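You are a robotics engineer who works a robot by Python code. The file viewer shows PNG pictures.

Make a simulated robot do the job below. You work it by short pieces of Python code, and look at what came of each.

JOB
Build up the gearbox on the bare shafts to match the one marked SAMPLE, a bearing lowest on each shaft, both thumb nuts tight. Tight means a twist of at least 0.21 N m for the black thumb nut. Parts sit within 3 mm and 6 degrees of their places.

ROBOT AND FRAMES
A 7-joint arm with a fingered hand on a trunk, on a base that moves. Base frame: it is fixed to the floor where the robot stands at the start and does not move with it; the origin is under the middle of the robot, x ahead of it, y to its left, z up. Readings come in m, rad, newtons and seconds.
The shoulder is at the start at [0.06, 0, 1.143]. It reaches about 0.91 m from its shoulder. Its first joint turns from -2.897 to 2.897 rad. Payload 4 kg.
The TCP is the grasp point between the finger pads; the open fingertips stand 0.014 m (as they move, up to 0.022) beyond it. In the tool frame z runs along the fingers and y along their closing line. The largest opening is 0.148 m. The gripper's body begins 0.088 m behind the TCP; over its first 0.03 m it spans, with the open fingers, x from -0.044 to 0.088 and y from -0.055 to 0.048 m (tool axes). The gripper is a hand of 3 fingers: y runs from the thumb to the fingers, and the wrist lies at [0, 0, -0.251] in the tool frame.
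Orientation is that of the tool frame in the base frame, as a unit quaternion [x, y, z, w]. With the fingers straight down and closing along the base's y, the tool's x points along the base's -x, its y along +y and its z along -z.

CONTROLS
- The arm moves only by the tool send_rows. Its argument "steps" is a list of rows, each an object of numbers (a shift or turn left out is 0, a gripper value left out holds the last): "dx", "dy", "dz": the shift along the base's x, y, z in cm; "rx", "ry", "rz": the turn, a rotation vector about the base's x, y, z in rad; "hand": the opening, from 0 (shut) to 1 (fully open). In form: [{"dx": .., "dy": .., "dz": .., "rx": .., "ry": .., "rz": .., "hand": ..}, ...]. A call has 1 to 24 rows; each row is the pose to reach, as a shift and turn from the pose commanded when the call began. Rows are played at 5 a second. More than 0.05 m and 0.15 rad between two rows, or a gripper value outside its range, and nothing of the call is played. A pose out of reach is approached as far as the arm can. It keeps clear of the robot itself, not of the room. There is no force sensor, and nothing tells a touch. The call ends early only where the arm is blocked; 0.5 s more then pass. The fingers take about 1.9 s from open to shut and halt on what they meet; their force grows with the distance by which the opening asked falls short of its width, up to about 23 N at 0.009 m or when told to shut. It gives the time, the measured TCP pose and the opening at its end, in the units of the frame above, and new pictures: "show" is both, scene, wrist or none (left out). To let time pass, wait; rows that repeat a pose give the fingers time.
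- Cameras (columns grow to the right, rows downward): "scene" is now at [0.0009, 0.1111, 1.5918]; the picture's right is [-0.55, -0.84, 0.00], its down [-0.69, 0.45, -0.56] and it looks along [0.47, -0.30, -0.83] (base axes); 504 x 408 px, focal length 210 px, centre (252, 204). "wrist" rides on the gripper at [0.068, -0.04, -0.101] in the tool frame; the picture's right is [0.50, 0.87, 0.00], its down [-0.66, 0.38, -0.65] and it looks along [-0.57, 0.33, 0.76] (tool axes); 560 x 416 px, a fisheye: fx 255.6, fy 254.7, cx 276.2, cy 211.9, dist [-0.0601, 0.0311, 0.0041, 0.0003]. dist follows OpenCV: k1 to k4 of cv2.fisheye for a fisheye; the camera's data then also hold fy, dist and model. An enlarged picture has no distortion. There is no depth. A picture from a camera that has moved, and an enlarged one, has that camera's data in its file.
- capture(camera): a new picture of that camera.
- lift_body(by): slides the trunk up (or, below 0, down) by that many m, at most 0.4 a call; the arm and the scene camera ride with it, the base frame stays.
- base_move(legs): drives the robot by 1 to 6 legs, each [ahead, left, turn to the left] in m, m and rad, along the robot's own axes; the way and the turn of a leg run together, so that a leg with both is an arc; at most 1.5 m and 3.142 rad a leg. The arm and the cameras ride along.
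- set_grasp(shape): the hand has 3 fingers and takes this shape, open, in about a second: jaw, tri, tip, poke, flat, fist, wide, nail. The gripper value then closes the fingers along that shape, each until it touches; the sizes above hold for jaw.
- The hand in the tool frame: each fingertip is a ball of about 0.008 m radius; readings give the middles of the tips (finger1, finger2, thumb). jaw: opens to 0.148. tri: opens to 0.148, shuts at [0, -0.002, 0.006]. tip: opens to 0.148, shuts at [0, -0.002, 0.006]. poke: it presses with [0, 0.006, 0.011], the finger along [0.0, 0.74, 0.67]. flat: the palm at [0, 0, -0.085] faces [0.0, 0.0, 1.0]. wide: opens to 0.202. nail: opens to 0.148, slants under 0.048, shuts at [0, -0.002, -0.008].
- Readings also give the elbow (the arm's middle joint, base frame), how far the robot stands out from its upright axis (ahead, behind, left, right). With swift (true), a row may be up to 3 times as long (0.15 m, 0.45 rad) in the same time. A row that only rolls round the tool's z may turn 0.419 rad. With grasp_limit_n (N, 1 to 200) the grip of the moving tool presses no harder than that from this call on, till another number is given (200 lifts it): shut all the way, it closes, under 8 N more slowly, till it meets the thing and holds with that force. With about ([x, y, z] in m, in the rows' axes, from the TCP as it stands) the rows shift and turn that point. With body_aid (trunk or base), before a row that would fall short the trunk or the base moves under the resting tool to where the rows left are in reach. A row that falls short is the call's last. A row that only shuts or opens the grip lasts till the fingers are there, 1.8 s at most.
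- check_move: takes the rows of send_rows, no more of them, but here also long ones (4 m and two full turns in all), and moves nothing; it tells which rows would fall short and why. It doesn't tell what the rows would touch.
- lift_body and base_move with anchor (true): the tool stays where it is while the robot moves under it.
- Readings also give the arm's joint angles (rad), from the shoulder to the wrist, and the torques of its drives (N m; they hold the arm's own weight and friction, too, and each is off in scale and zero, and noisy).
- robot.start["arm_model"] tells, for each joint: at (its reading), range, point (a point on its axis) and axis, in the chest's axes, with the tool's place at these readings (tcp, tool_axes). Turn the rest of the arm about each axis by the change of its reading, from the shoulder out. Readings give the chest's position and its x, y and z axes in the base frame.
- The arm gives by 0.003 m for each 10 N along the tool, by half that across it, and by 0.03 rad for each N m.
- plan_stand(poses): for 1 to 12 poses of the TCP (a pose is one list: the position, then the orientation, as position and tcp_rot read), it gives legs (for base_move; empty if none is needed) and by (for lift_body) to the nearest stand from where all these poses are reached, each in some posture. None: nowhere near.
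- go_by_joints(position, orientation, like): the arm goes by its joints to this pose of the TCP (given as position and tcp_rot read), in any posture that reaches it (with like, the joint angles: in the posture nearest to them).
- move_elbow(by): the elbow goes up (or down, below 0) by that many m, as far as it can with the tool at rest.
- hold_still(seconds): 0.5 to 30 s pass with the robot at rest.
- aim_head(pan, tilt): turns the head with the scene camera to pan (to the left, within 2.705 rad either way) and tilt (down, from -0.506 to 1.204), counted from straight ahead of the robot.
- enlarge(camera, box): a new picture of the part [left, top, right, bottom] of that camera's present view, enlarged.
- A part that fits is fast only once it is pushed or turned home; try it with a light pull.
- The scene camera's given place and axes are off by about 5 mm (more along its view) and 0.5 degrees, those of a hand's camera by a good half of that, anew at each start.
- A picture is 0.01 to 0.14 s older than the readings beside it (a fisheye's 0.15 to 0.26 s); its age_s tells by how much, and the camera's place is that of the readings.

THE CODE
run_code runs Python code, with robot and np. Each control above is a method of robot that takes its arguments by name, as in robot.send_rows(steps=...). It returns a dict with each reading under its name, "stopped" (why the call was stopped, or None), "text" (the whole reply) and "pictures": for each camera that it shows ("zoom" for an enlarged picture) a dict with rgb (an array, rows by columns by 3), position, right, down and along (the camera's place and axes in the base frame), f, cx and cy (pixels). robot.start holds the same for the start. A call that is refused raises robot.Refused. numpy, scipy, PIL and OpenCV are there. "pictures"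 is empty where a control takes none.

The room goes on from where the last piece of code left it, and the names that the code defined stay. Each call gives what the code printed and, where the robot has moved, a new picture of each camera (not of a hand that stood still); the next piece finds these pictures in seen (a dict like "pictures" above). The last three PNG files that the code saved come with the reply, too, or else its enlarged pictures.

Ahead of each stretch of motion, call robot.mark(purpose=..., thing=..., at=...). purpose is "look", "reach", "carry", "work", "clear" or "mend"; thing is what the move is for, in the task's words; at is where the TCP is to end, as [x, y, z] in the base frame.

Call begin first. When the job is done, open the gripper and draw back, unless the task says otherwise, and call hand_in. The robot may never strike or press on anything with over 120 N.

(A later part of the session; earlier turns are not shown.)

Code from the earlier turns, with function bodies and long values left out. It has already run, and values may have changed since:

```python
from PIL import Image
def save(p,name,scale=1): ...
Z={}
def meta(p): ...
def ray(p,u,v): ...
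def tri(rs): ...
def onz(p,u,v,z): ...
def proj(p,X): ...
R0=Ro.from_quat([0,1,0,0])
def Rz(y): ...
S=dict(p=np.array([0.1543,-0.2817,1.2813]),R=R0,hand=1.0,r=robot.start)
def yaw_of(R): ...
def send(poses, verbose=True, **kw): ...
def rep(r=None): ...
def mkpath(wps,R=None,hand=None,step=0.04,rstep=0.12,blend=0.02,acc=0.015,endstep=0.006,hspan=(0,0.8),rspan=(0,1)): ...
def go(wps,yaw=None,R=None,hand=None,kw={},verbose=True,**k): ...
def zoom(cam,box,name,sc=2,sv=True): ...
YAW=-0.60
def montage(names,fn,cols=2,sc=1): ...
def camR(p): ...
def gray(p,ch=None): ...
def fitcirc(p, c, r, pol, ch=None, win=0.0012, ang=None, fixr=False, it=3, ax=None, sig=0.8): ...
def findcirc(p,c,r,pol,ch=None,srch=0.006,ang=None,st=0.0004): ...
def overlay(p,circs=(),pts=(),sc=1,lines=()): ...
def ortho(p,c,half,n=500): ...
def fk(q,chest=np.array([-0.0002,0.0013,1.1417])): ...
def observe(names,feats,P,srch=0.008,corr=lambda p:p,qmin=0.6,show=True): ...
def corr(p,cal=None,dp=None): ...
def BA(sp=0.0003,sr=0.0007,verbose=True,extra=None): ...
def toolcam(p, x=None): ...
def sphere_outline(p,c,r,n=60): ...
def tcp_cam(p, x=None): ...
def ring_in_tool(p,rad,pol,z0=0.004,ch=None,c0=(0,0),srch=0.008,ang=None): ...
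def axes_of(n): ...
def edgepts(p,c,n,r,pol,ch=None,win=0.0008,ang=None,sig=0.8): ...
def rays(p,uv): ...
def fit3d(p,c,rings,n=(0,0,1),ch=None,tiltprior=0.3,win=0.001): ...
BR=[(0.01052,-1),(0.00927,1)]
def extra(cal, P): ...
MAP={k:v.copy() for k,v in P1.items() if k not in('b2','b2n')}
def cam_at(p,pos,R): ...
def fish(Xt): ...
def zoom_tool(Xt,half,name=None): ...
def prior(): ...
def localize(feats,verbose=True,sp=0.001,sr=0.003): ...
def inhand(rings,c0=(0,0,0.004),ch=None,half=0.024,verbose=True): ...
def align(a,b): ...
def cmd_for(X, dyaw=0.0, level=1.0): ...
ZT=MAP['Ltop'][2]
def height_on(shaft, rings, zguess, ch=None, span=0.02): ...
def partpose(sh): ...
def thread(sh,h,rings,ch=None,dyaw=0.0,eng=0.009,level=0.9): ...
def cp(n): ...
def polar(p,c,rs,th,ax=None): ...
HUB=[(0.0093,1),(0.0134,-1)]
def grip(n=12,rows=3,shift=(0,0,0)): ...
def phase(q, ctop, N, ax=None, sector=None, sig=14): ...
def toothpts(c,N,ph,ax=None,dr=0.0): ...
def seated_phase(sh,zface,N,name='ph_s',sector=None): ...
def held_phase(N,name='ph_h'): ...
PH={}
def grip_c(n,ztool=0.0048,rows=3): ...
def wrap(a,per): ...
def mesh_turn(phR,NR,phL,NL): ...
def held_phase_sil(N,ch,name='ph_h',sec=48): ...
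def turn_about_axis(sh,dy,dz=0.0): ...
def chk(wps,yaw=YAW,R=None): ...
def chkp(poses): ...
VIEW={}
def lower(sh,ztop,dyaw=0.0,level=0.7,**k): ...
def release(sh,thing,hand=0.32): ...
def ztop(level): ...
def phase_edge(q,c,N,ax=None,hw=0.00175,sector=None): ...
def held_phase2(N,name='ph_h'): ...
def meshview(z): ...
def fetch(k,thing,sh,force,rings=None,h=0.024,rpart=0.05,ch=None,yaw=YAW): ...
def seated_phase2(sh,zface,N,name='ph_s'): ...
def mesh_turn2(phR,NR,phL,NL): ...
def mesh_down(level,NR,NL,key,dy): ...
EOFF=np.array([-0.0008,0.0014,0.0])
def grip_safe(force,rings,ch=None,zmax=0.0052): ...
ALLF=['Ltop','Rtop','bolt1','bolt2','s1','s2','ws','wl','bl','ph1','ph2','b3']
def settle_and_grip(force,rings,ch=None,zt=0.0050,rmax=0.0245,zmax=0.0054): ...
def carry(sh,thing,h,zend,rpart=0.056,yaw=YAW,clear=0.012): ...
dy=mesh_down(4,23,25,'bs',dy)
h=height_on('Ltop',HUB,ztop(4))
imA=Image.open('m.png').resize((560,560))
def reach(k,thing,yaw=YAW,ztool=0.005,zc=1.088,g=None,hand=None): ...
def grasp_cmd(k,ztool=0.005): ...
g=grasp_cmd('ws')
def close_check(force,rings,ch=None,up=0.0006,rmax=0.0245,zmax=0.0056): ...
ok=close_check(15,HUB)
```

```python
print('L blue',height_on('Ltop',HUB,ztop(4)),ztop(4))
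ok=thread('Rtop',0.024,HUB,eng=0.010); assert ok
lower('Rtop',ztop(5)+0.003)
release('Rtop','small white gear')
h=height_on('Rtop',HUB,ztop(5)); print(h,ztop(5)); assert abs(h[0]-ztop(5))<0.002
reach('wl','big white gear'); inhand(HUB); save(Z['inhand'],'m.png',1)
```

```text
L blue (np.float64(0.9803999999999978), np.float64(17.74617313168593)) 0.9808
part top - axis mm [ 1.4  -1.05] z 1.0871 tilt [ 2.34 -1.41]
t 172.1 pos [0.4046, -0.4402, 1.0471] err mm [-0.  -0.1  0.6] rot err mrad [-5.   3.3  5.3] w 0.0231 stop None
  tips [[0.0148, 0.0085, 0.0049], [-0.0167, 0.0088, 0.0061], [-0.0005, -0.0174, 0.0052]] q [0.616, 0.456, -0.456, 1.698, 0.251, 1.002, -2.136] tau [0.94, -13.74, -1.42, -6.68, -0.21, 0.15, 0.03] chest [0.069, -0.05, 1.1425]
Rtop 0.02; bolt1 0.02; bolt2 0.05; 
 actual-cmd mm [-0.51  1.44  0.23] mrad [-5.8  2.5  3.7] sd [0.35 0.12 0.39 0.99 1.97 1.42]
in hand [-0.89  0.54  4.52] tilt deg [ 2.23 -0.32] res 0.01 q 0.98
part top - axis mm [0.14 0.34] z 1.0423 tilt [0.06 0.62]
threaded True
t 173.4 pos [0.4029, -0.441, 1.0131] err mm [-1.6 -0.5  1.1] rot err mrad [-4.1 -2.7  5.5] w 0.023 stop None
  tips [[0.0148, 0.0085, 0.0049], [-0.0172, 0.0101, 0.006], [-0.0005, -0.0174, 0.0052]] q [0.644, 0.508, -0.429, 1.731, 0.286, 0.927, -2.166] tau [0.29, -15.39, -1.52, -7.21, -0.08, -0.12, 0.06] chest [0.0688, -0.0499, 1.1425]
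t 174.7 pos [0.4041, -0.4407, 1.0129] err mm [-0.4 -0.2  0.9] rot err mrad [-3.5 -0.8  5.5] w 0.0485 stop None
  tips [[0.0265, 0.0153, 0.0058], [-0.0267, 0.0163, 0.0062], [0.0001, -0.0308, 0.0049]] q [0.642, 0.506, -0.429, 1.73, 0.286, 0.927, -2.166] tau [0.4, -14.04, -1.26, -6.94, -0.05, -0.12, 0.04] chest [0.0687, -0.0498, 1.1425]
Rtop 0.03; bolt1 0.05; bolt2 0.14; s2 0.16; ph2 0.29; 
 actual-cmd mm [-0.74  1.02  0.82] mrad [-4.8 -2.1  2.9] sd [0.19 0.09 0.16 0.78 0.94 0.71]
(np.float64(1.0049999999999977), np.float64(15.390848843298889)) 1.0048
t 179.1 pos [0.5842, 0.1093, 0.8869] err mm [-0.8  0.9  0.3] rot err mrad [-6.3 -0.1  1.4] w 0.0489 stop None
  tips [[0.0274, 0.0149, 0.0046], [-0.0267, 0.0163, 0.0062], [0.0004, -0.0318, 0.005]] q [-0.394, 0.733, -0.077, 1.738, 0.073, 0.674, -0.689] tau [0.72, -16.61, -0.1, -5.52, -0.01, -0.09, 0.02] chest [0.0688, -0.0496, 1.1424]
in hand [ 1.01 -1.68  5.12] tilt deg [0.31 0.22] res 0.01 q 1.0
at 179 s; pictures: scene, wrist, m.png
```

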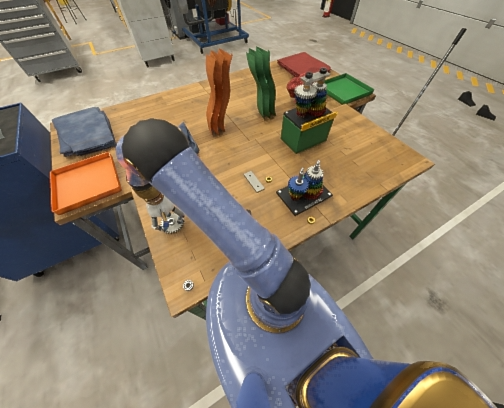

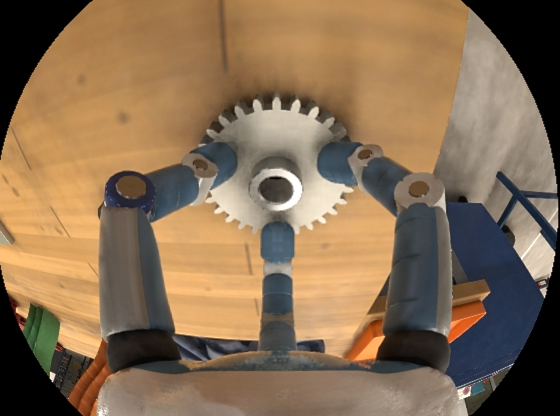

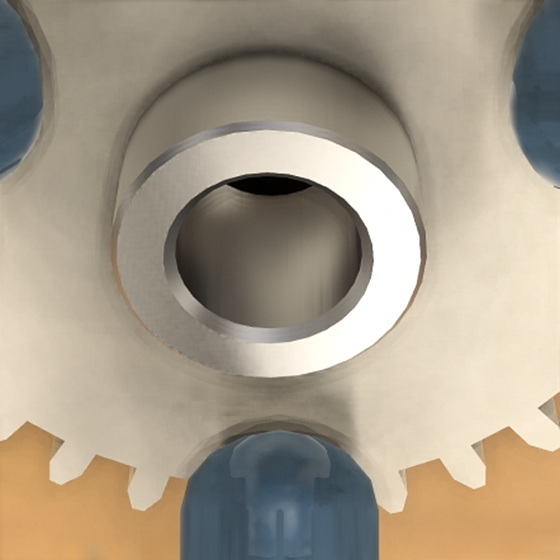

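```python
ok=close_check(17,HUB,up=0.0); print(ok); assert ok
MAP.pop('wl',None)
carry('Ltop','big white gear',0.024,1.01,rpart=0.048)
assert S['r']['gripper_width']>0.015
localize(ALLF); inhand(HUB,c0=S['c']); partpose('Ltop')
ph,im1=held_phase2(29); ph2,im2=seated_phase2('Rtop',ztop(5)-0.012,19); PH['ws']=ph2
dy=mesh_turn2(ph2,19,ph,29); print('turn',np.degrees(dy))
montage([im1,im2],'m.png',sc=1.2)
```

```text
t 181.2 pos [0.5823, 0.1065, 0.887] err mm [-0.9 -1.1  0.4] rot err mrad [-5.  -2.6  0.8] w 0.0245 stop None
  tips [[0.0163, 0.0098, 0.0048], [-0.0164, 0.0104, 0.0053], [-0.0003, -0.0179, 0.0053]] q [-0.394, 0.73, -0.077, 1.749, 0.072, 0.665, -0.691] tau [-0.2, -16.59, 0.07, -6.29, 0.04, -0.15, 0.06] chest [0.0688, -0.0497, 1.1424]
in hand [0.02 0.78 3.39] tilt deg [0.29 0.24] res 0.009 q 0.98
tip radii [18.6 19.  18.7]
True
t 185.7 pos [0.4093, -0.3696, 1.0908] err mm [-0.2 -0.3 -0. ] rot err mrad [-7.6  2.4  3.3] w 0.0231 stop None
  tips [[0.0143, 0.009, 0.0053], [-0.0188, 0.0104, 0.0061], [-0.0003, -0.0158, 0.0044]] q [0.468, 0.279, -0.454, 1.798, 0.131, 1.091, -1.939] tau [0.03, -13.46, -0.96, -8.61, -0.16, -0.1, 0.08] chest [0.0691, -0.0501, 1.1431]
Rtop 0.03; bolt1 0.09; bolt2 0.08; 
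 actual-cmd mm [-0.86  0.95 -0.37] mrad [-5.9  2.1  0.2] sd [0.34 0.32 0.4  1.45 1.61 1.55]
in hand [-1.11  1.56  4.08] tilt deg [ 2.74 -0.32] res 0.009 q 0.98
part top - axis mm [ 1.31 -0.46] z 1.0864 tilt [ 2.56 -0.94]
held 29 edge phase deg 5.79 (252.6, -138.5)
Rtop 19 edge phase deg 1.11 (181.1, -102.2) centre shift [ 0.  -0.3  0. ]
turn 0.7080262820591074
at 186 s; pictures: scene, wrist, m.png
```

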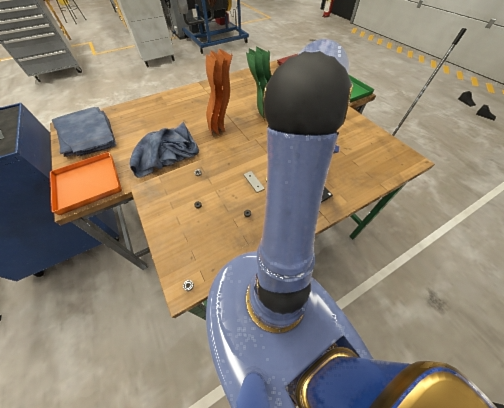

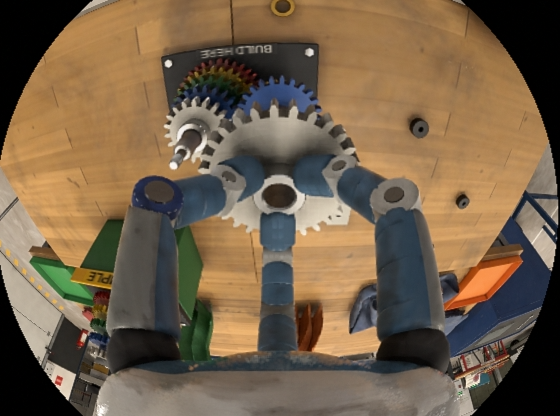

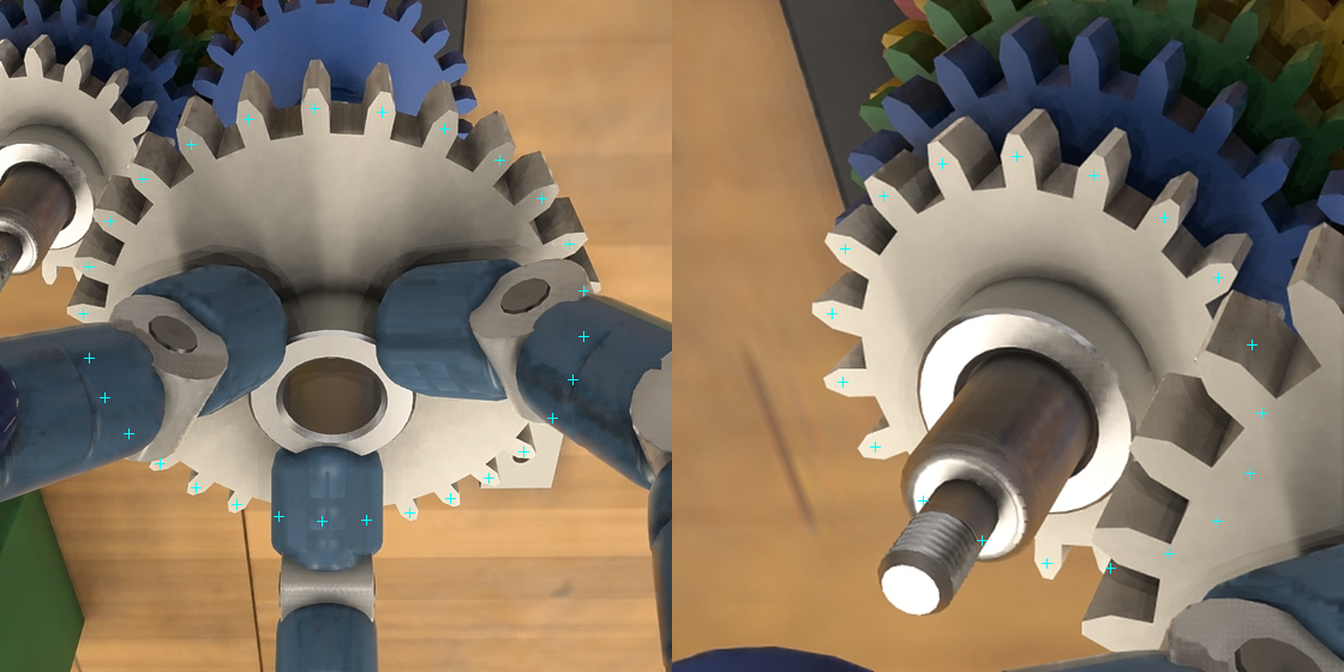

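```python
dy=mesh_down(5,19,29,'ws',dy)
```

```text
part top - axis mm [ 1.31 -0.46] z 1.0864 tilt [ 2.56 -0.94]
t 187.4 pos [0.406, -0.3689, 1.0476] err mm [-2.  -0.1  0.4] rot err mrad [-5.6  2.7  5.6] w 0.0227 stop None
  tips [[0.014, 0.0097, 0.0048], [-0.0172, 0.0107, 0.0056], [-0.0003, -0.0158, 0.0044]] q [0.492, 0.304, -0.435, 1.909, 0.178, 0.922, -2.002] tau [0.49, -13.19, -0.78, -8.11, 0.04, -0.15, -0.01] chest [0.0691, -0.0501, 1.1431]
Ltop 0.05; bolt1 0.09; bolt2 0.18; ph2 0.06; 
 actual-cmd mm [-1.05  1.15  0.88] mrad [-8.4  3.9  2.8] sd [0.2  0.11 0.22 0.84 0.91 0.82]
in hand [-1.01  2.07  4.2 ] tilt deg [ 1.92 -1.47] res 0.01 q 0.98
part top - axis mm [-0.01  0.67] z 1.0439 tilt [0.32 1.46]
threaded True
held 29 edge phase deg -5.48 (241.9, -131.9)
turn -0.4299047524236651
t 188.4 pos [0.4078, -0.368, 1.0223] err mm [-0.2  1.5 -1.7] rot err mrad [-4.6 -1.2 -1. ] w 0.0227 stop None
  tips [[0.014, 0.0097, 0.0048], [-0.0175, 0.0105, 0.0062], [-0.0003, -0.0158, 0.0044]] q [0.487, 0.353, -0.461, 1.93, 0.246, 0.878, -2.053] tau [0.49, -14.14, -0.62, -7.98, 0.09, -0.01, 0.04] chest [0.0689, -0.0502, 1.1424]
Ltop 0.04; bolt1 0.11; bolt2 0.2; ph2 0.09; 
 actual-cmd mm [-0.64  1.48 -0.72] mrad [-5.8 -1.   1.4] sd [0.19 0.09 0.18 0.79 0.95 0.79]
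in hand [-1.06  2.02  4.54] tilt deg [ 2.09 -1.3 ] res 0.012 q 0.95
part top - axis mm [0.47 0.26] z 1.0189 tilt [-0.15  0.06]
held 29 edge phase deg -5.59 (243.5, -142.4)
Rtop 19 edge phase deg 1.11 (154.2, -92.6) centre shift [ 0.  -0.3  0. ]
turn -0.3264564765615991 -0.3264564765615991
at 188 s; pictures: scene, wrist, m.png
```

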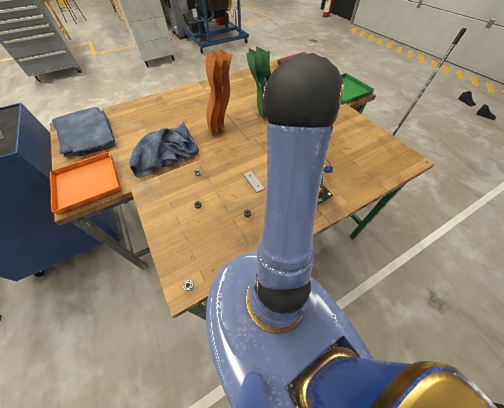

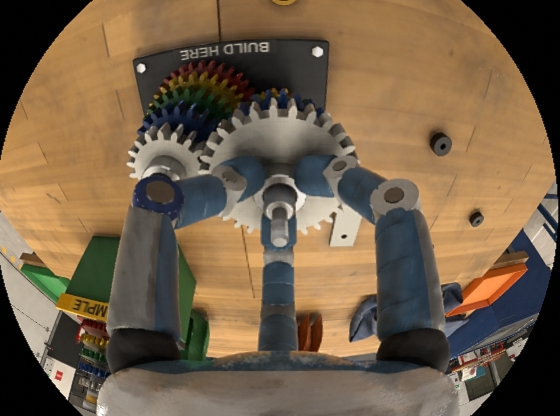

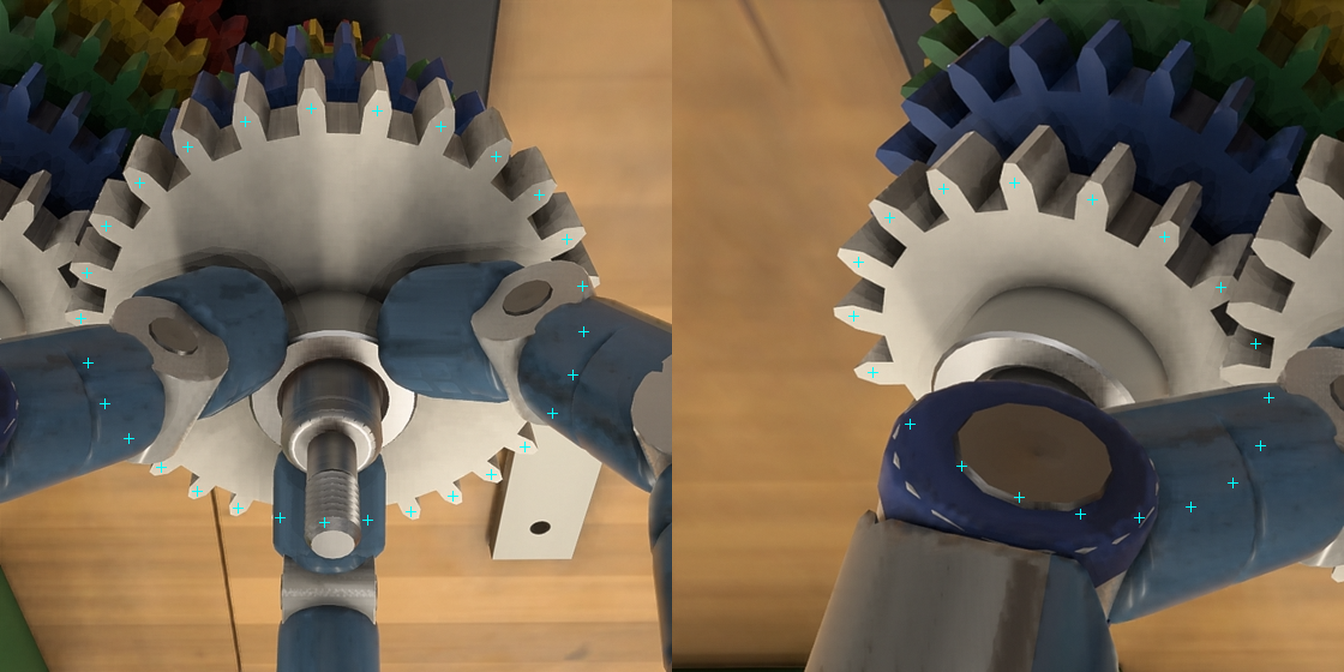

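```python
go([S['p']-[0,0,0.011]],step=0.005,acc=0.002,endstep=0.002)
release('Ltop','big white gear')
h=height_on('Ltop',HUB,ztop(5)); print(h,ztop(5)); assert abs(h[0]-ztop(5))<0.002
meshview(ztop(5)-0.012); imA=Image.open('m.png').resize((560,560))
def reach(k,thing,yaw=YAW,ztool=0.005,zc=1.088,g=None,hand=None,rspan=(0.25,0.85),zmid=0.96):
    g=grasp_cmd(k,ztool) if g is None else g; p=S['p'].copy(); R=Rz(yaw)*R0
    robot.mark(purpose='reach',thing=thing,at=g.tolist())
    d=g[:2]-p[:2]; L=np.linalg.norm(d); u=d/L; s=0.0
    while s<L-0.004 and min(np.linalg.norm(p[:2]+u*s-MAP[t][:2]) for t in('Ltop','Rtop'))<0.115: s+=0.004
    w=[[p[0],p[1],max(zc+0.008,p[2]+0.02)],[*(p[:2]+u*s),zc+0.008],[g[0],g[1],zmid],g+[0,0,0.0005]]
    ps=mkpath(w,R=R,blend=0.012,endstep=0.002,acc=0.012,step=0.045,rstep=0.14,rspan=rspan,hand=hand,hspan=(0.15,0.151))+[(g,R,None)]
    for i in range(0,len(ps),24): r=send(ps[i:i+24])
    return r
SP=[(0.0093,1),(0.0135,-1)]; CS=[0.7,0.7,-0.6]
reach('s2','brass spacer',yaw=-2.1,rspan=(0.16,0.75),zmid=0.99); inhand(SP,ch=CS); montage([imA,'inhand'],'m.png')
```

```text
t 189.3 pos [0.4066, -0.3685, 1.0134] err mm [-1.4  1.   0.4] rot err mrad [-8.5 -0.   2.7] w 0.0227 stop None
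  tips [[0.014, 0.0097, 0.0048], [-0.0177, 0.0108, 0.0058], [-0.0003, -0.0158, 0.0044]] q [0.496, 0.37, -0.452, 1.943, 0.258, 0.85, -2.066] tau [0.54, -13.66, -0.97, -7.43, 0.01, 0.07, 0.03] chest [0.069, -0.0501, 1.1424]
t 190.8 pos [0.4066, -0.3685, 1.0131] err mm [-1.4  1.   0.1] rot err mrad [-8.5 -0.   2.7] w 0.0476 stop None
  tips [[0.0267, 0.0159, 0.0061], [-0.0272, 0.0161, 0.0055], [0.0, -0.0308, 0.0045]] q [0.497, 0.372, -0.452, 1.943, 0.26, 0.85, -2.068] tau [0.36, -11.51, -0.83, -6.78, -0.02, -0.1, 0.04] chest [0.0687, -0.0498, 1.1424]
Ltop 0.04; bolt1 0.13; bolt2 0.19; ph1 0.04; ph2 0.07; 
 actual-cmd mm [-1.05  1.53 -0.51] mrad [-5.5 -1.   0. ] sd [0.18 0.09 0.15 0.74 0.86 0.7 ]
(np.float64(1.0051999999999977), np.float64(15.59401120032483)) 1.0048
t 195.2 pos [0.5549, -0.3395, 0.8753] err mm [-2.6  0.9  0.9] rot err mrad [ 2.7 -0.7  2.9] w 0.0482 stop None
  tips [[0.0267, 0.0159, 0.0061], [-0.0278, 0.0161, 0.0057], [0.0, -0.0308, 0.0045]] q [0.246, 0.904, -0.518, 1.576, 0.564, 0.819, -0.466] tau [0.76, -16.36, -2.06, -4.72, 0.01, 0.15, 0.06] chest [0.0687, -0.0497, 1.1423]
in hand [ 1.42 -0.42  4.7 ] tilt deg [-0.1   0.34] res 0.009 q 1.0
at 195 s; pictures: scene, wrist, m.png
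```

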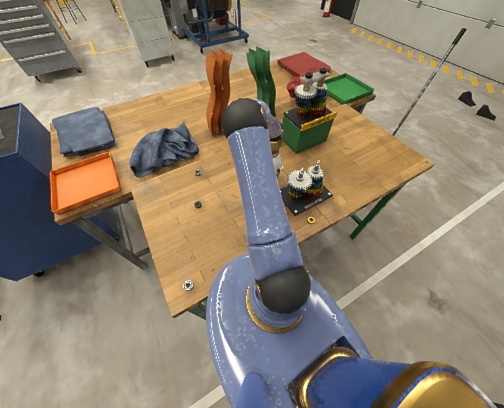

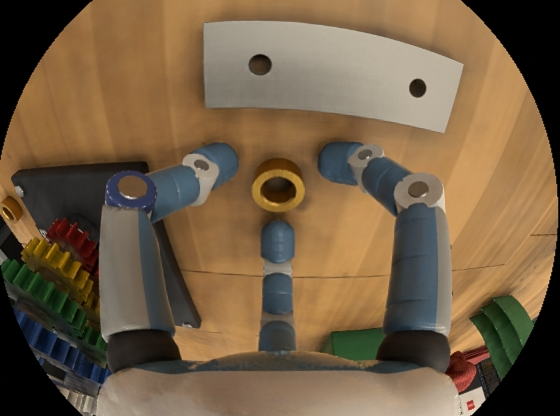

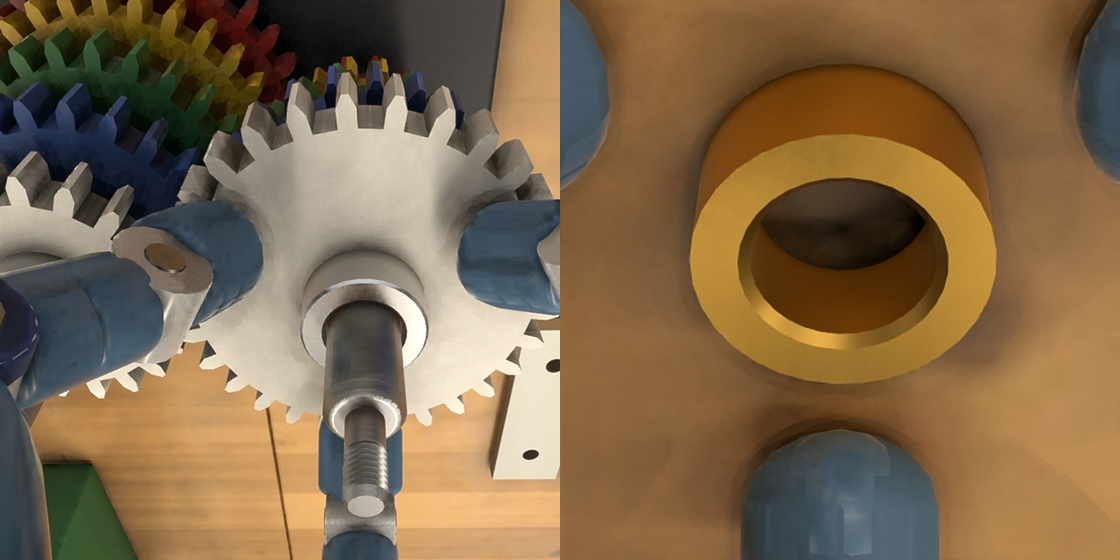

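```python
localize(['s2','ph1','ph2','bolt3'])
pos,R=S['act']; p=zoom('wrist',[190,0,480,150],'pl2',sv=False); VIEW['pl2']=cam_at(p,pos,R)
pm=(MAP['ph1']+MAP['ph2'])/2; ortho(VIEW['pl2'],pm,0.07,700).save('m1.png')
def carry(sh,thing,h,zend,rpart=0.056,yaw=YAW,clear=0.012,rspan=(0.1,0.8),zup=0.95):
    X=MAP[sh]; robot.mark(purpose='carry',thing=thing,at=[X[0],X[1],zend])
    p=S['p'].copy(); R=Rz(yaw)*R0
    hv=np.array([X[0],X[1],ZT+h+0.005+clear])-EOFF-R.apply([S['c'][0],S['c'][1],0]); zc=hv[2]+0.008
    d=hv[:2]-p[:2]; L=np.linalg.norm(d); u=d/L; s=0.0
    while s<L and min(np.linalg.norm(p[:2]+u*s-MAP[t][:2]) for t in('Ltop','Rtop'))>max(rpart,0.06)+0.05: s+=0.005
    s0=dict(S); pre=[(p+[0,0,dz],S['R'],None) for dz in (0.002,0.006)]; S['p']=pre[-1][0]
    w=[[p[0],p[1],zup],[*(p[:2]+u*s),zc+0.004],[hv[0],hv[1],zc+0.004],hv+[0,0,0.0006]]
    ps=pre+mkpath(w,R=R,blend=0.010,endstep=0.003,acc=0.011,step=0.043,rstep=0.14,rspan=rspan)+[(hv,R,None)]; S['p']=s0['p']
    for i in range(0,len(ps),24): r=send(ps[i:i+24])
    return r
ok=close_check(10,SP,ch=CS,up=0.0005); print(ok); assert ok
MAP.pop('s2',None)
carry('Ltop','brass spacer',0.012,1.024,rpart=0.02,rspan=(0.15,0.9),zup=0.99)
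assert S['r']['gripper_width']>0.015
localize(ALLF); inhand(SP,c0=S['c'],ch=CS); partpose('Ltop'); save(Z['inhand'],'m.png',1)
```

```text
s2 0.04; ph1 0.02; ph2 0.06; 
 actual-cmd mm [-1.87  0.43  0.75] mrad [-2.2  0.9 -1.6] sd [0.09 0.09 0.21 2.7  2.81 1.51]
t 197.5 pos [0.5566, -0.3372, 0.8748] err mm [-1.3  1.8 -0.1] rot err mrad [3.5 2.  2.9] w 0.0246 stop None
  tips [[0.0164, 0.009, 0.0051], [-0.0168, 0.0089, 0.0042], [-0.0005, -0.018, 0.0049]] q [0.243, 0.902, -0.517, 1.581, 0.565, 0.817, -0.464] tau [0.37, -17.66, -2.62, -5.78, -0.01, -0.04, 0.04] chest [0.0688, -0.0498, 1.1423]
in hand [ 0.33 -0.39  3.3 ] tilt deg [-0.05  0.38] res 0.009 q 0.98
tip radii [18.6 19.5 17.6]
True
t 201.6 pos [0.408, -0.3679, 1.0785] err mm [-2.4  0.6 -0.3] rot err mrad [-2.5 -1.3  3.3] w 0.0246 stop None
  tips [[0.0164, 0.009, 0.0051], [-0.0175, 0.01, 0.0048], [-0.0005, -0.018, 0.0049]] q [0.503, 0.29, -0.412, 1.819, 0.129, 1.059, -1.937] tau [0.47, -11.19, -0.86, -7.62, -0.15, -0.04, 0.08] chest [0.0689, -0.0498, 1.1431]
Rtop 0.03; bolt1 0.09; bolt2 0.11; ph2 0.16; 
 actual-cmd mm [-0.75  1.89  0.02] mrad [-2.6 -0.9  1.3] sd [0.22 0.27 0.26 1.31 1.03 0.87]
in hand [0.41 0.13 3.41] tilt deg [-0.36 -0.63] res 0.009 q 0.97
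part top - axis mm [0.28 0.95] z 1.0754 tilt [0.   0.87]
at 202 s; pictures: scene, wrist, m1.png, m.png
```

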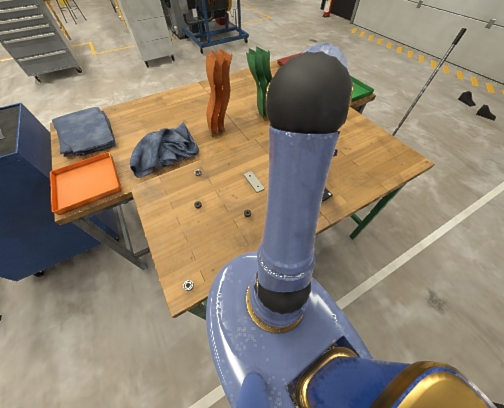

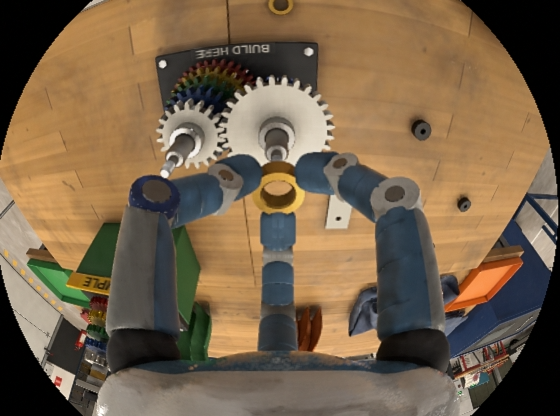

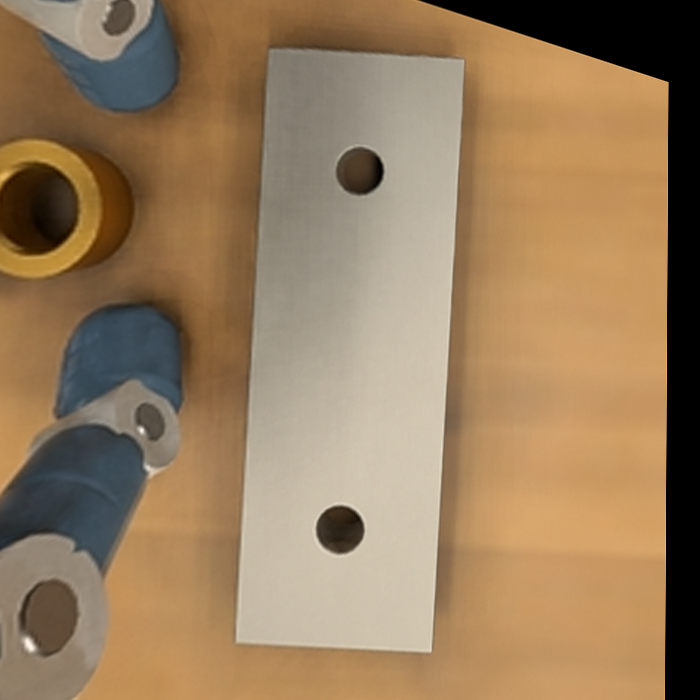

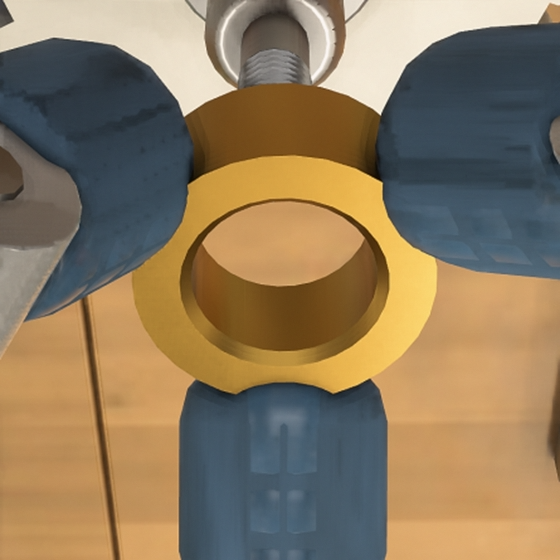

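```python
ok=thread('Ltop',0.012,SP,ch=CS,eng=0.0225); assert ok
release('Ltop','brass spacer')
h=height_on('Ltop',SP,1.0168,ch=CS,span=0.008); print(h); assert abs(h[0]-1.0168)<0.002
imA=Image.fromarray(Z['hon']['rgb'])
g=grasp_cmd('s1'); print(chk([[0.41,-0.37,1.096],[g[0],g[1],1.096],[g[0],g[1],0.96],g],yaw=-1.65))
```

```text
part top - axis mm [0.28 0.95] z 1.0754 tilt [0.   0.87]
t 203.5 pos [0.4093, -0.3696, 1.0218] err mm [-0.8 -0.1  0.1] rot err mrad [-2.4  2.8  1.4] w 0.025 stop None
  tips [[0.0164, 0.009, 0.0051], [-0.0175, 0.01, 0.0048], [-0.0005, -0.018, 0.0049]] q [0.506, 0.384, -0.422, 1.885, 0.199, 0.923, -1.997] tau [0.38, -12.53, -0.93, -6.75, -0.13, -0.24, 0.05] chest [0.0688, -0.0498, 1.1425]
Ltop 0.04; bolt1 0.15; bolt2 0.15; ph2 0.05; 
 actual-cmd mm [-0.68  1.36  0.58] mrad [-3.5  2.8 -0.4] sd [0.18 0.09 0.19 0.77 0.9  0.8 ]
in hand [0.39 0.4  3.3 ] tilt deg [-0.47 -0.64] res 0.015 q 0.94
part top - axis mm [ 0.22 -0.32] z 1.019 tilt [0.13 0.21]
threaded True
t 204.9 pos [0.4092, -0.3697, 1.022] err mm [-0.9 -0.2  0.3] rot err mrad [-2.4  2.8  3.3] w 0.0466 stop None
  tips [[0.0269, 0.0161, 0.0052], [-0.0266, 0.0157, 0.0062], [0.0004, -0.0322, 0.0058]] q [0.506, 0.384, -0.424, 1.885, 0.199, 0.923, -1.997] tau [0.39, -12.05, -0.83, -6.73, -0.07, -0.08, 0.03] chest [0.0687, -0.0498, 1.1425]
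Ltop 0.03; bolt1 0.14; bolt2 0.15; ph1 0.02; ph2 0.04; 
 actual-cmd mm [-0.54  1.21 -0.33] mrad [-4.   2.5  0. ] sd [0.17 0.09 0.17 0.74 0.79 0.7 ]
(np.float64(1.016999999999999), np.float64(17.014568768938595))
every row is in reach |
at 205 s; pictures: scene, wrist, 811_zoom.png, 812_zoom.png, 813_zoom.png
```

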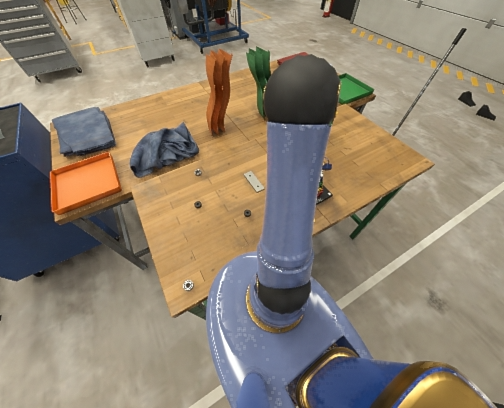

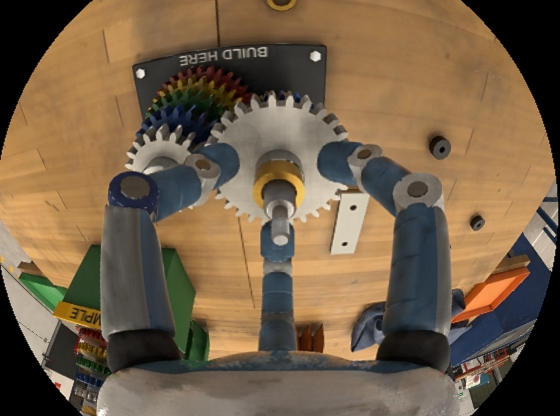

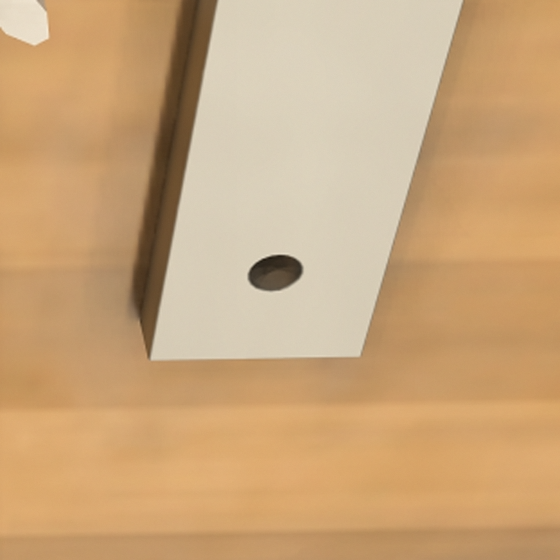

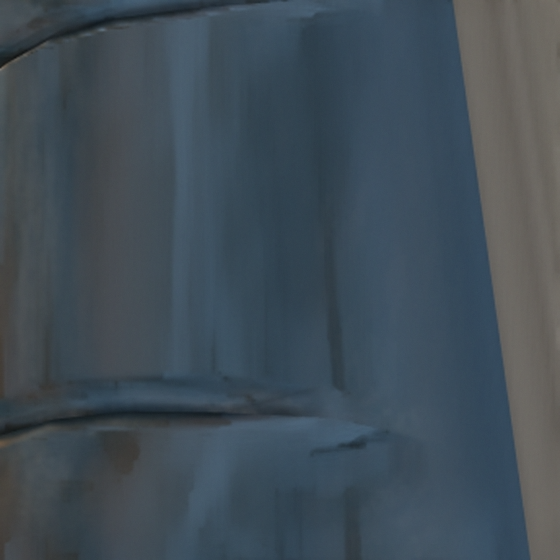

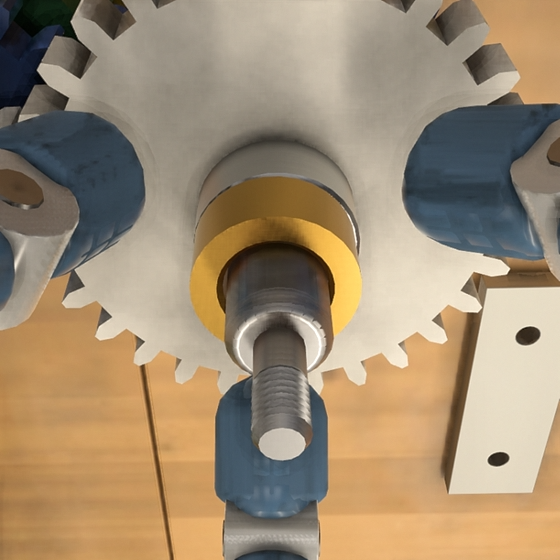

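```python
reach('s1','brass spacer',yaw=-1.65,rspan=(0.12,0.7),zmid=1.02); inhand(SP,ch=CS)
assert np.linalg.norm(S['c'][:2])<0.0045
if S['c'][2]>0.006:
    send([(S['p']-[0,0,S['c'][2]-0.0052],S['R'],None)]*2); inhand(SP,ch=CS)
ok=close_check(10,SP,ch=CS,up=0.0008 if S['c'][2]<0.0047 else 0); print(ok); assert ok
MAP.pop('s1',None)
carry('Rtop','brass spacer',0.012,1.024,rpart=0.02,rspan=(0.3,0.92),zup=1.02)
assert S['r']['gripper_width']>0.015
localize(ALLF); inhand(SP,c0=S['c'],ch=CS); partpose('Rtop'); save(Z['inhand'],'m.png',1)
```

```text
t 208.5 pos [0.2917, -0.356, 0.8748] err mm [-1.5  0.5  0.4] rot err mrad [-1.2  4.3  1.4] w 0.0465 stop None
  tips [[0.0269, 0.0161, 0.0052], [-0.0266, 0.0157, 0.0062], [0.0004, -0.0322, 0.0058]] q [0.754, 0.553, -0.37, 2.262, 0.496, 0.405, -1.456] tau [0.45, -12.05, -0.81, -3.78, -0.07, 0.01, 0.04] chest [0.0687, -0.0498, 1.1425]
in hand [1.06 0.74 4.14] tilt deg [0.03 0.21] res 0.012 q 1.0
t 210.4 pos [0.2922, -0.3553, 0.8752] err mm [-1.8  0.1 -0. ] rot err mrad [-1.2  4.3  4.2] w 0.0211 stop None
  tips [[0.0165, 0.0091, 0.0053], [-0.0178, 0.0098, 0.0056], [0.0002, -0.0159, 0.0055]] q [0.75, 0.552, -0.37, 2.262, 0.496, 0.405, -1.454] tau [0.25, -12.14, -1.11, -4.44, -0.07, -0.07, 0.09] chest [0.0687, -0.0498, 1.1425]
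in hand [0.54 1.54 3.53] tilt deg [-0.11 -0.35] res 0.009 q 0.98
tip radii [17.7 20.1 17.4]
True
t 214.1 pos [0.405, -0.4404, 1.0795] err mm [-0.5  1.8  0.7] rot err mrad [-3.8  1.2  3.3] w 0.0208 stop None
  tips [[0.0165, 0.0091, 0.0053], [-0.0178, 0.0098, 0.0056], [0.0002, -0.0159, 0.0055]] q [0.623, 0.45, -0.449, 1.593, 0.206, 1.143, -2.093] tau [0.04, -14.1, -1.21, -7.07, -0.08, -0.16, 0.07] chest [0.0687, -0.0497, 1.1428]
Ltop 0.04; bolt1 0.07; bolt2 0.13; 
 actual-cmd mm [-0.75  1.69  0.25] mrad [-1.4  4.8  3.4] sd [0.37 0.31 0.39 1.52 1.85 1.51]
in hand [0.65 1.92 3.52] tilt deg [ 0.33 -0.3 ] res 0.009 q 0.98
part top - axis mm [0.14 0.66] z 1.0755 tilt [0.72 0.14]
at 214 s; pictures: scene, wrist, m.png
```

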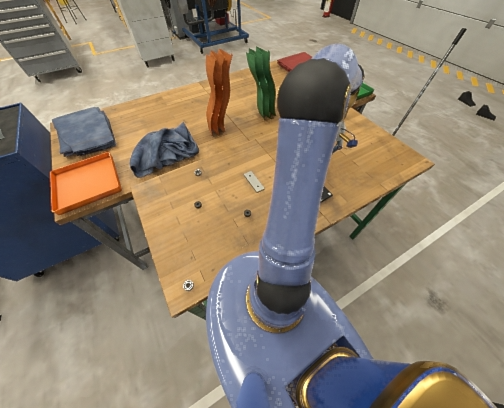

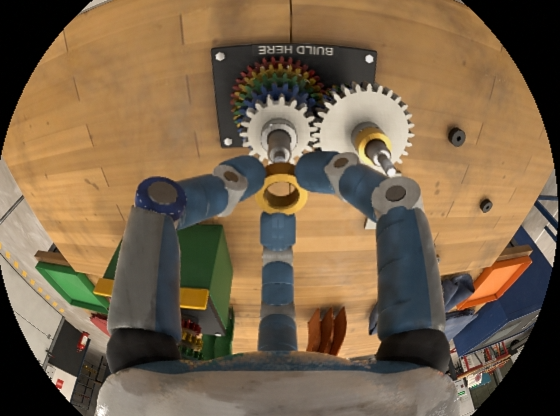

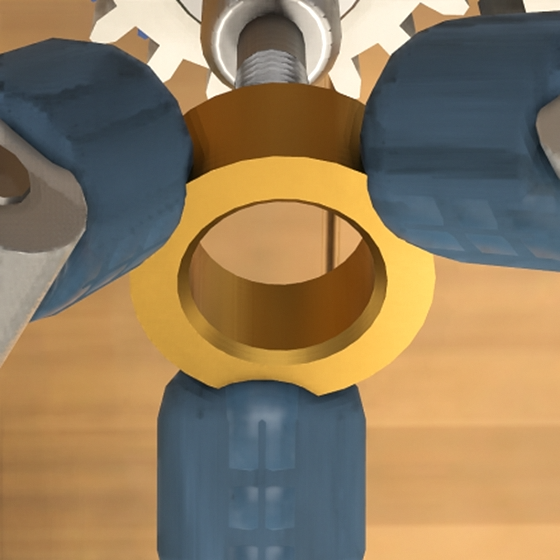

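```python
ok=thread('Rtop',0.012,SP,ch=CS,eng=0.0225); assert ok
release('Rtop','brass spacer')
h=height_on('Rtop',SP,1.0168,ch=CS,span=0.008); print(h); assert abs(h[0]-1.0168)<0.002
g=grasp_cmd('b4'); t=chk([[0.405,-0.44,1.096],[0.39,-0.255,1.096],[g[0],g[1],0.97],g]); print(t); assert t.startswith('every')
```

```text
part top - axis mm [0.14 0.66] z 1.0755 tilt [0.72 0.14]
t 216.2 pos [0.4041, -0.4427, 1.0216] err mm [-1.3  0.1  0. ] rot err mrad [-5.2  1.8  5.2] w 0.0206 stop None
  tips [[0.0159, 0.0098, 0.0062], [-0.0178, 0.0098, 0.0056], [0.0002, -0.0159, 0.0055]] q [0.654, 0.517, -0.414, 1.679, 0.251, 0.991, -2.133] tau [0.32, -14.56, -1.34, -6.98, -0.06, -0.16, 0.04] chest [0.0687, -0.0498, 1.1428]
Rtop 0.01; bolt1 0.02; bolt2 0.02; 
 actual-cmd mm [-0.29  1.37 -0.18] mrad [-4.4  1.2  2.8] sd [0.33 0.09 0.35 0.9  2.19 1.34]
in hand [0.69 2.12 3.68] tilt deg [-0.45 -0.63] res 0.011 q 0.94
part top - axis mm [ 0.57 -0.15] z 1.0177 tilt [-0.59  0.9 ]
threaded True
t 217.5 pos [0.4042, -0.4428, 1.0218] err mm [-1.2  0.   0.2] rot err mrad [-5.2  1.8  5.2] w 0.0469 stop None
  tips [[0.0284, 0.0158, 0.0061], [-0.0265, 0.0154, 0.0065], [0.0001, -0.0309, 0.0061]] q [0.653, 0.517, -0.415, 1.679, 0.251, 0.991, -2.133] tau [0.32, -14.19, -1.19, -6.84, -0.03, -0.1, 0.04] chest [0.0687, -0.0498, 1.1428]
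Rtop 0.02; bolt1 0.03; bolt2 0.1; ph2 0.09; 
 actual-cmd mm [-0.46  1.28  0.01] mrad [-5.  -0.9  2.5] sd [0.19 0.09 0.19 0.8  1.   0.78]
(np.float64(1.017399999999999), np.float64(18.339978426200975))
every row is in reach |
at 218 s; pictures: scene, wrist, 845_zoom.png, 846_zoom.png, 847_zoom.png
```

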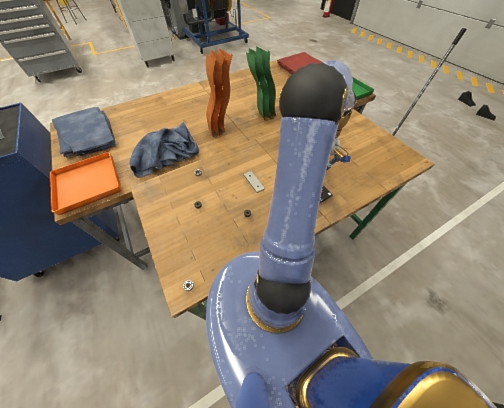

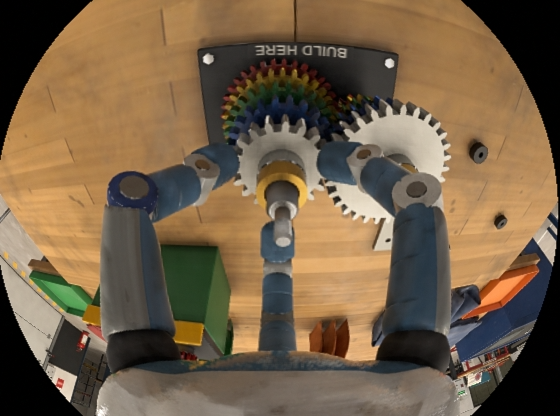

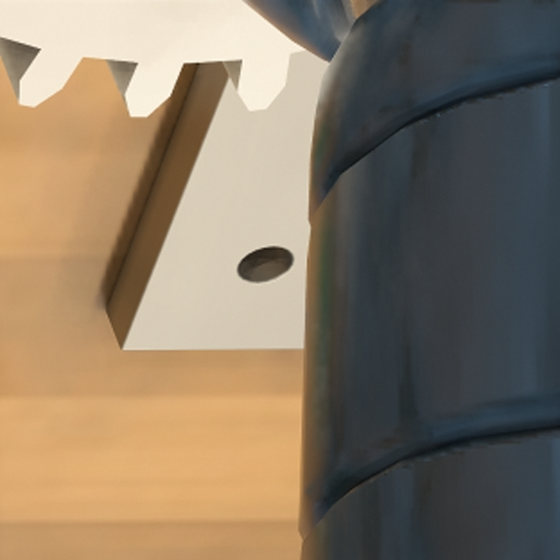

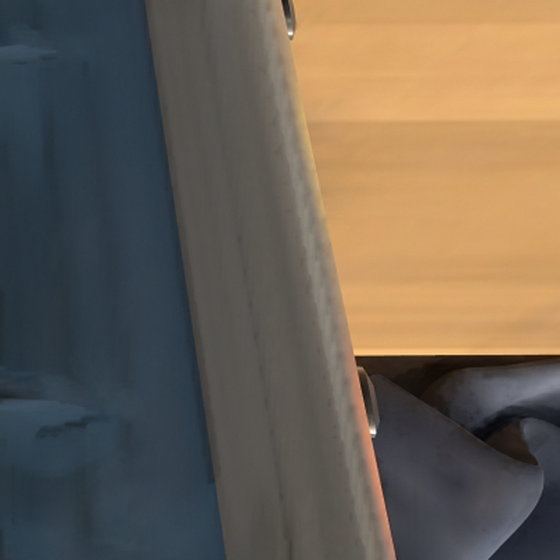

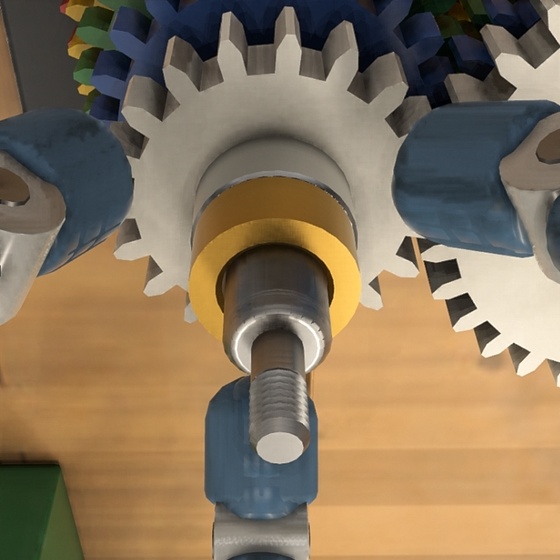

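```python
def run(ps):
    for i in range(0,len(ps),24): r=send(ps[i:i+24])
    return r
RB=Rz(YAW)*R0
g=grasp_cmd('b4'); p=S['p'].copy(); robot.mark(purpose='reach',thing='bearing',at=g.tolist())
run(mkpath([[p[0],p[1],1.096],[0.42,-0.25,1.096],[0.41,0.02,1.03],[g[0],g[1],0.96],g+[0,0,0.0005]],R=RB,blend=0.014,endstep=0.002,acc=0.012,step=0.046,rspan=(0.2,0.8))+[(g,RB,None)])
inhand(BR)
def pick(force,rings,ch=None):
    assert np.linalg.norm(S['c'][:2])<0.0045 and S['c'][2]<0.009
    if S['c'][2]>0.006:
        send([(S['p']-[0,0,S['c'][2]-0.0052],S['R'],None)]*2); inhand(rings,ch=ch)
    ok=close_check(force,rings,ch=ch,up=0.0008 if S['c'][2]<0.0047 else 0,rmax=0.026); print(ok); assert ok
pick(10,BR); MAP.pop('b4',None)
X=MAP['Ltop']; robot.mark(purpose='carry',thing='bearing',at=[X[0],X[1],1.035])
p=S['p'].copy(); hv=np.array([X[0],X[1],ZT+0.029])-EOFF-RB.apply([S['c'][0],S['c'][1],0])
pre=[(p+[0,0,dz],S['R'],None) for dz in (0.002,0.006)]; S['p']=pre[-1][0]
ps=pre+mkpath([[p[0],p[1],0.96],[0.41,0.02,1.03],[0.415,-0.25,1.092],[hv[0],hv[1],1.092],hv+[0,0,0.0006]],R=RB,blend=0.012,endstep=0.003,acc=0.012,step=0.045)+[(hv,RB,None)]; S['p']=p
run(ps); assert S['r']['gripper_width']>0.015
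localize(ALLF); inhand(BR,c0=S['c']); partpose('Ltop'); save(Z['inhand'],'m.png',1)
```

```text
t 222.1 pos [0.3281, 0.1512, 0.8755] err mm [-2.   1.1  1.1] rot err mrad [0.  0.  3.3] w 0.0474 stop None
  tips [[0.0274, 0.0166, 0.0065], [-0.0281, 0.0165, 0.006], [0.0001, -0.0309, 0.0061]] q [-0.625, 0.44, 0.176, 2.484, -0.326, 0.237, 0.131] tau [0.79, -8.47, 0.25, -2.4, -0.14, 0.17, 0.01] chest [0.0685, -0.0497, 1.143]
in hand [-0.19 -1.22  4.63] tilt deg [0.11 0.3 ] res 0.011 q 1.0
t 223.8 pos [0.3279, 0.1496, 0.8748] err mm [-1.6  0.6 -0.4] rot err mrad [-1.9  0.6  3.3] w 0.0276 stop None
  tips [[0.018, 0.0107, 0.0045], [-0.0198, 0.0103, 0.0042], [0.0, -0.0197, 0.0063]] q [-0.625, 0.438, 0.173, 2.485, -0.328, 0.237, 0.129] tau [-0.13, -10.2, 0.34, -3.79, -0.09, -0.02, 0.08] chest [0.0687, -0.0496, 1.1429]
in hand [0.57 0.73 3.58] tilt deg [0.07 0.8 ] res 0.01 q 1.0
tip radii [20.1 22.5 20.4]
True
t 228.3 pos [0.4076, -0.3686, 1.0784] err mm [-2.4  1.  -0.4] rot err mrad [-0.6 -1.9  3.3] w 0.0275 stop None
  tips [[0.0194, 0.0092, 0.0044], [-0.0198, 0.0103, 0.0042], [0.0, -0.0197, 0.0063]] q [0.508, 0.29, -0.41, 1.815, 0.131, 1.061, -1.939] tau [0.09, -11.44, -0.57, -6.96, -0.11, -0.14, 0.11] chest [0.0687, -0.0498, 1.1429]
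Rtop 0.02; bolt1 0.15; bolt2 0.14; ph2 0.18; 
 actual-cmd mm [-0.87  2.01  0.27] mrad [-0.4 -0.6  0.4] sd [0.23 0.27 0.26 1.35 1.04 0.88]
in hand [0.5  0.72 3.24] tilt deg [0.84 1.09] res 0.012 q 1.0
part top - axis mm [-0.01  0.56] z 1.0759 tilt [ 0.04 -1.35]
at 228 s; pictures: scene, wrist, m.png
```

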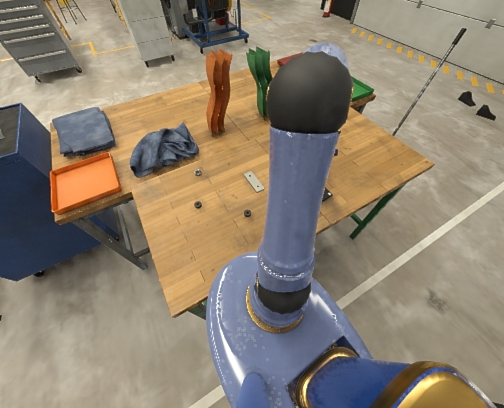

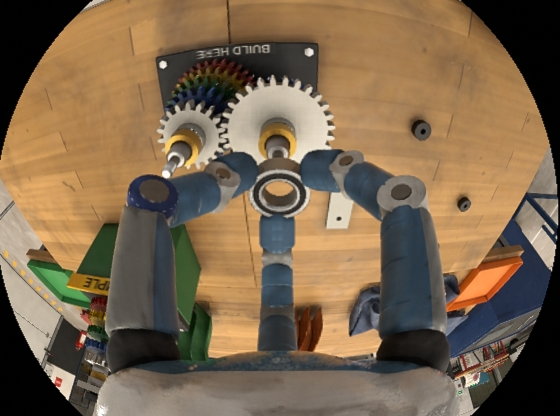

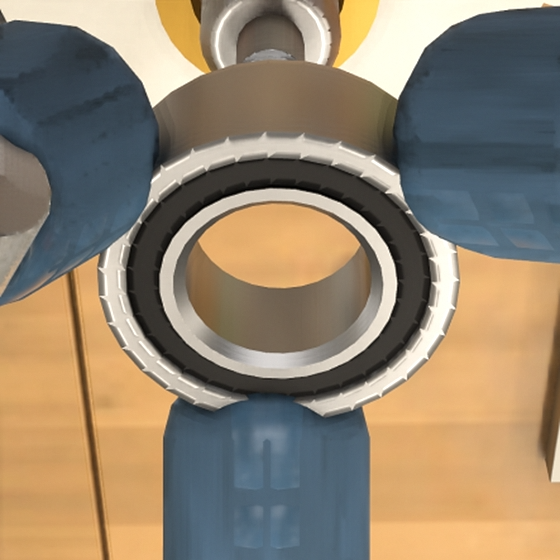

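```python
ok=thread('Ltop',0.012,BR,eng=0.0108); assert ok
release('Ltop','bearing')
h=height_on('Ltop',BR,1.0288,span=0.008); print(h); assert abs(h[0]-1.0288)<0.002
g=grasp_cmd('b3'); t=chk([[0.41,-0.37,1.096],[0.50,-0.30,1.096],[g[0]-0.01,g[1],0.94],g]); print(g,t)
save(Z['hon'],'m.png',1)
```

```text
part top - axis mm [-0.01  0.56] z 1.0759 tilt [ 0.04 -1.35]
t 230.0 pos [0.4088, -0.3693, 1.033] err mm [-1.2  0.8  0. ] rot err mrad [-8.4 -0.6  3.3] w 0.0273 stop None
  tips [[0.0194, 0.0092, 0.0044], [-0.0198, 0.0103, 0.0042], [0.0, -0.0197, 0.0063]] q [0.51, 0.34, -0.396, 1.904, 0.143, 0.904, -1.944] tau [0.41, -11.59, -0.64, -6.64, -0.11, -0.14, 0.04] chest [0.0688, -0.0498, 1.1429]
Ltop 0.05; bolt1 0.11; bolt2 0.18; ph2 0.14; 
 actual-cmd mm [-0.92  1.7   0.68] mrad [-6.7 -0.8  0.3] sd [0.18 0.1  0.2  0.81 0.92 0.81]
in hand [0.58 0.77 3.42] tilt deg [0.4  1.03] res 0.012 q 0.99
part top - axis mm [-0.09 -0.25] z 1.0302 tilt [-0.34  0.52]
threaded True
t 231.3 pos [0.4087, -0.3693, 1.0333] err mm [-1.3  0.8  0.3] rot err mrad [-8.4 -0.6  3.3] w 0.0467 stop None
  tips [[0.0275, 0.0151, 0.0057], [-0.0268, 0.0156, 0.0065], [-0.0001, -0.0314, 0.006]] q [0.51, 0.339, -0.396, 1.904, 0.143, 0.906, -1.944] tau [0.37, -11.8, -0.61, -6.63, -0.06, -0.11, 0.06] chest [0.0687, -0.0498, 1.1429]
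Ltop 0.05; bolt1 0.11; bolt2 0.21; ph1 0.05; ph2 0.1; 
 actual-cmd mm [-1.    1.75  0.07] mrad [-6.9 -1.1  0.5] sd [0.17 0.1  0.18 0.78 0.8  0.72]
(np.float64(1.028799999999999), np.float64(23.080985814854962))
[ 0.77461442 -0.08996879  0.87437202] every row is in reach |
at 231 s; pictures: scene, wrist, m.png
```

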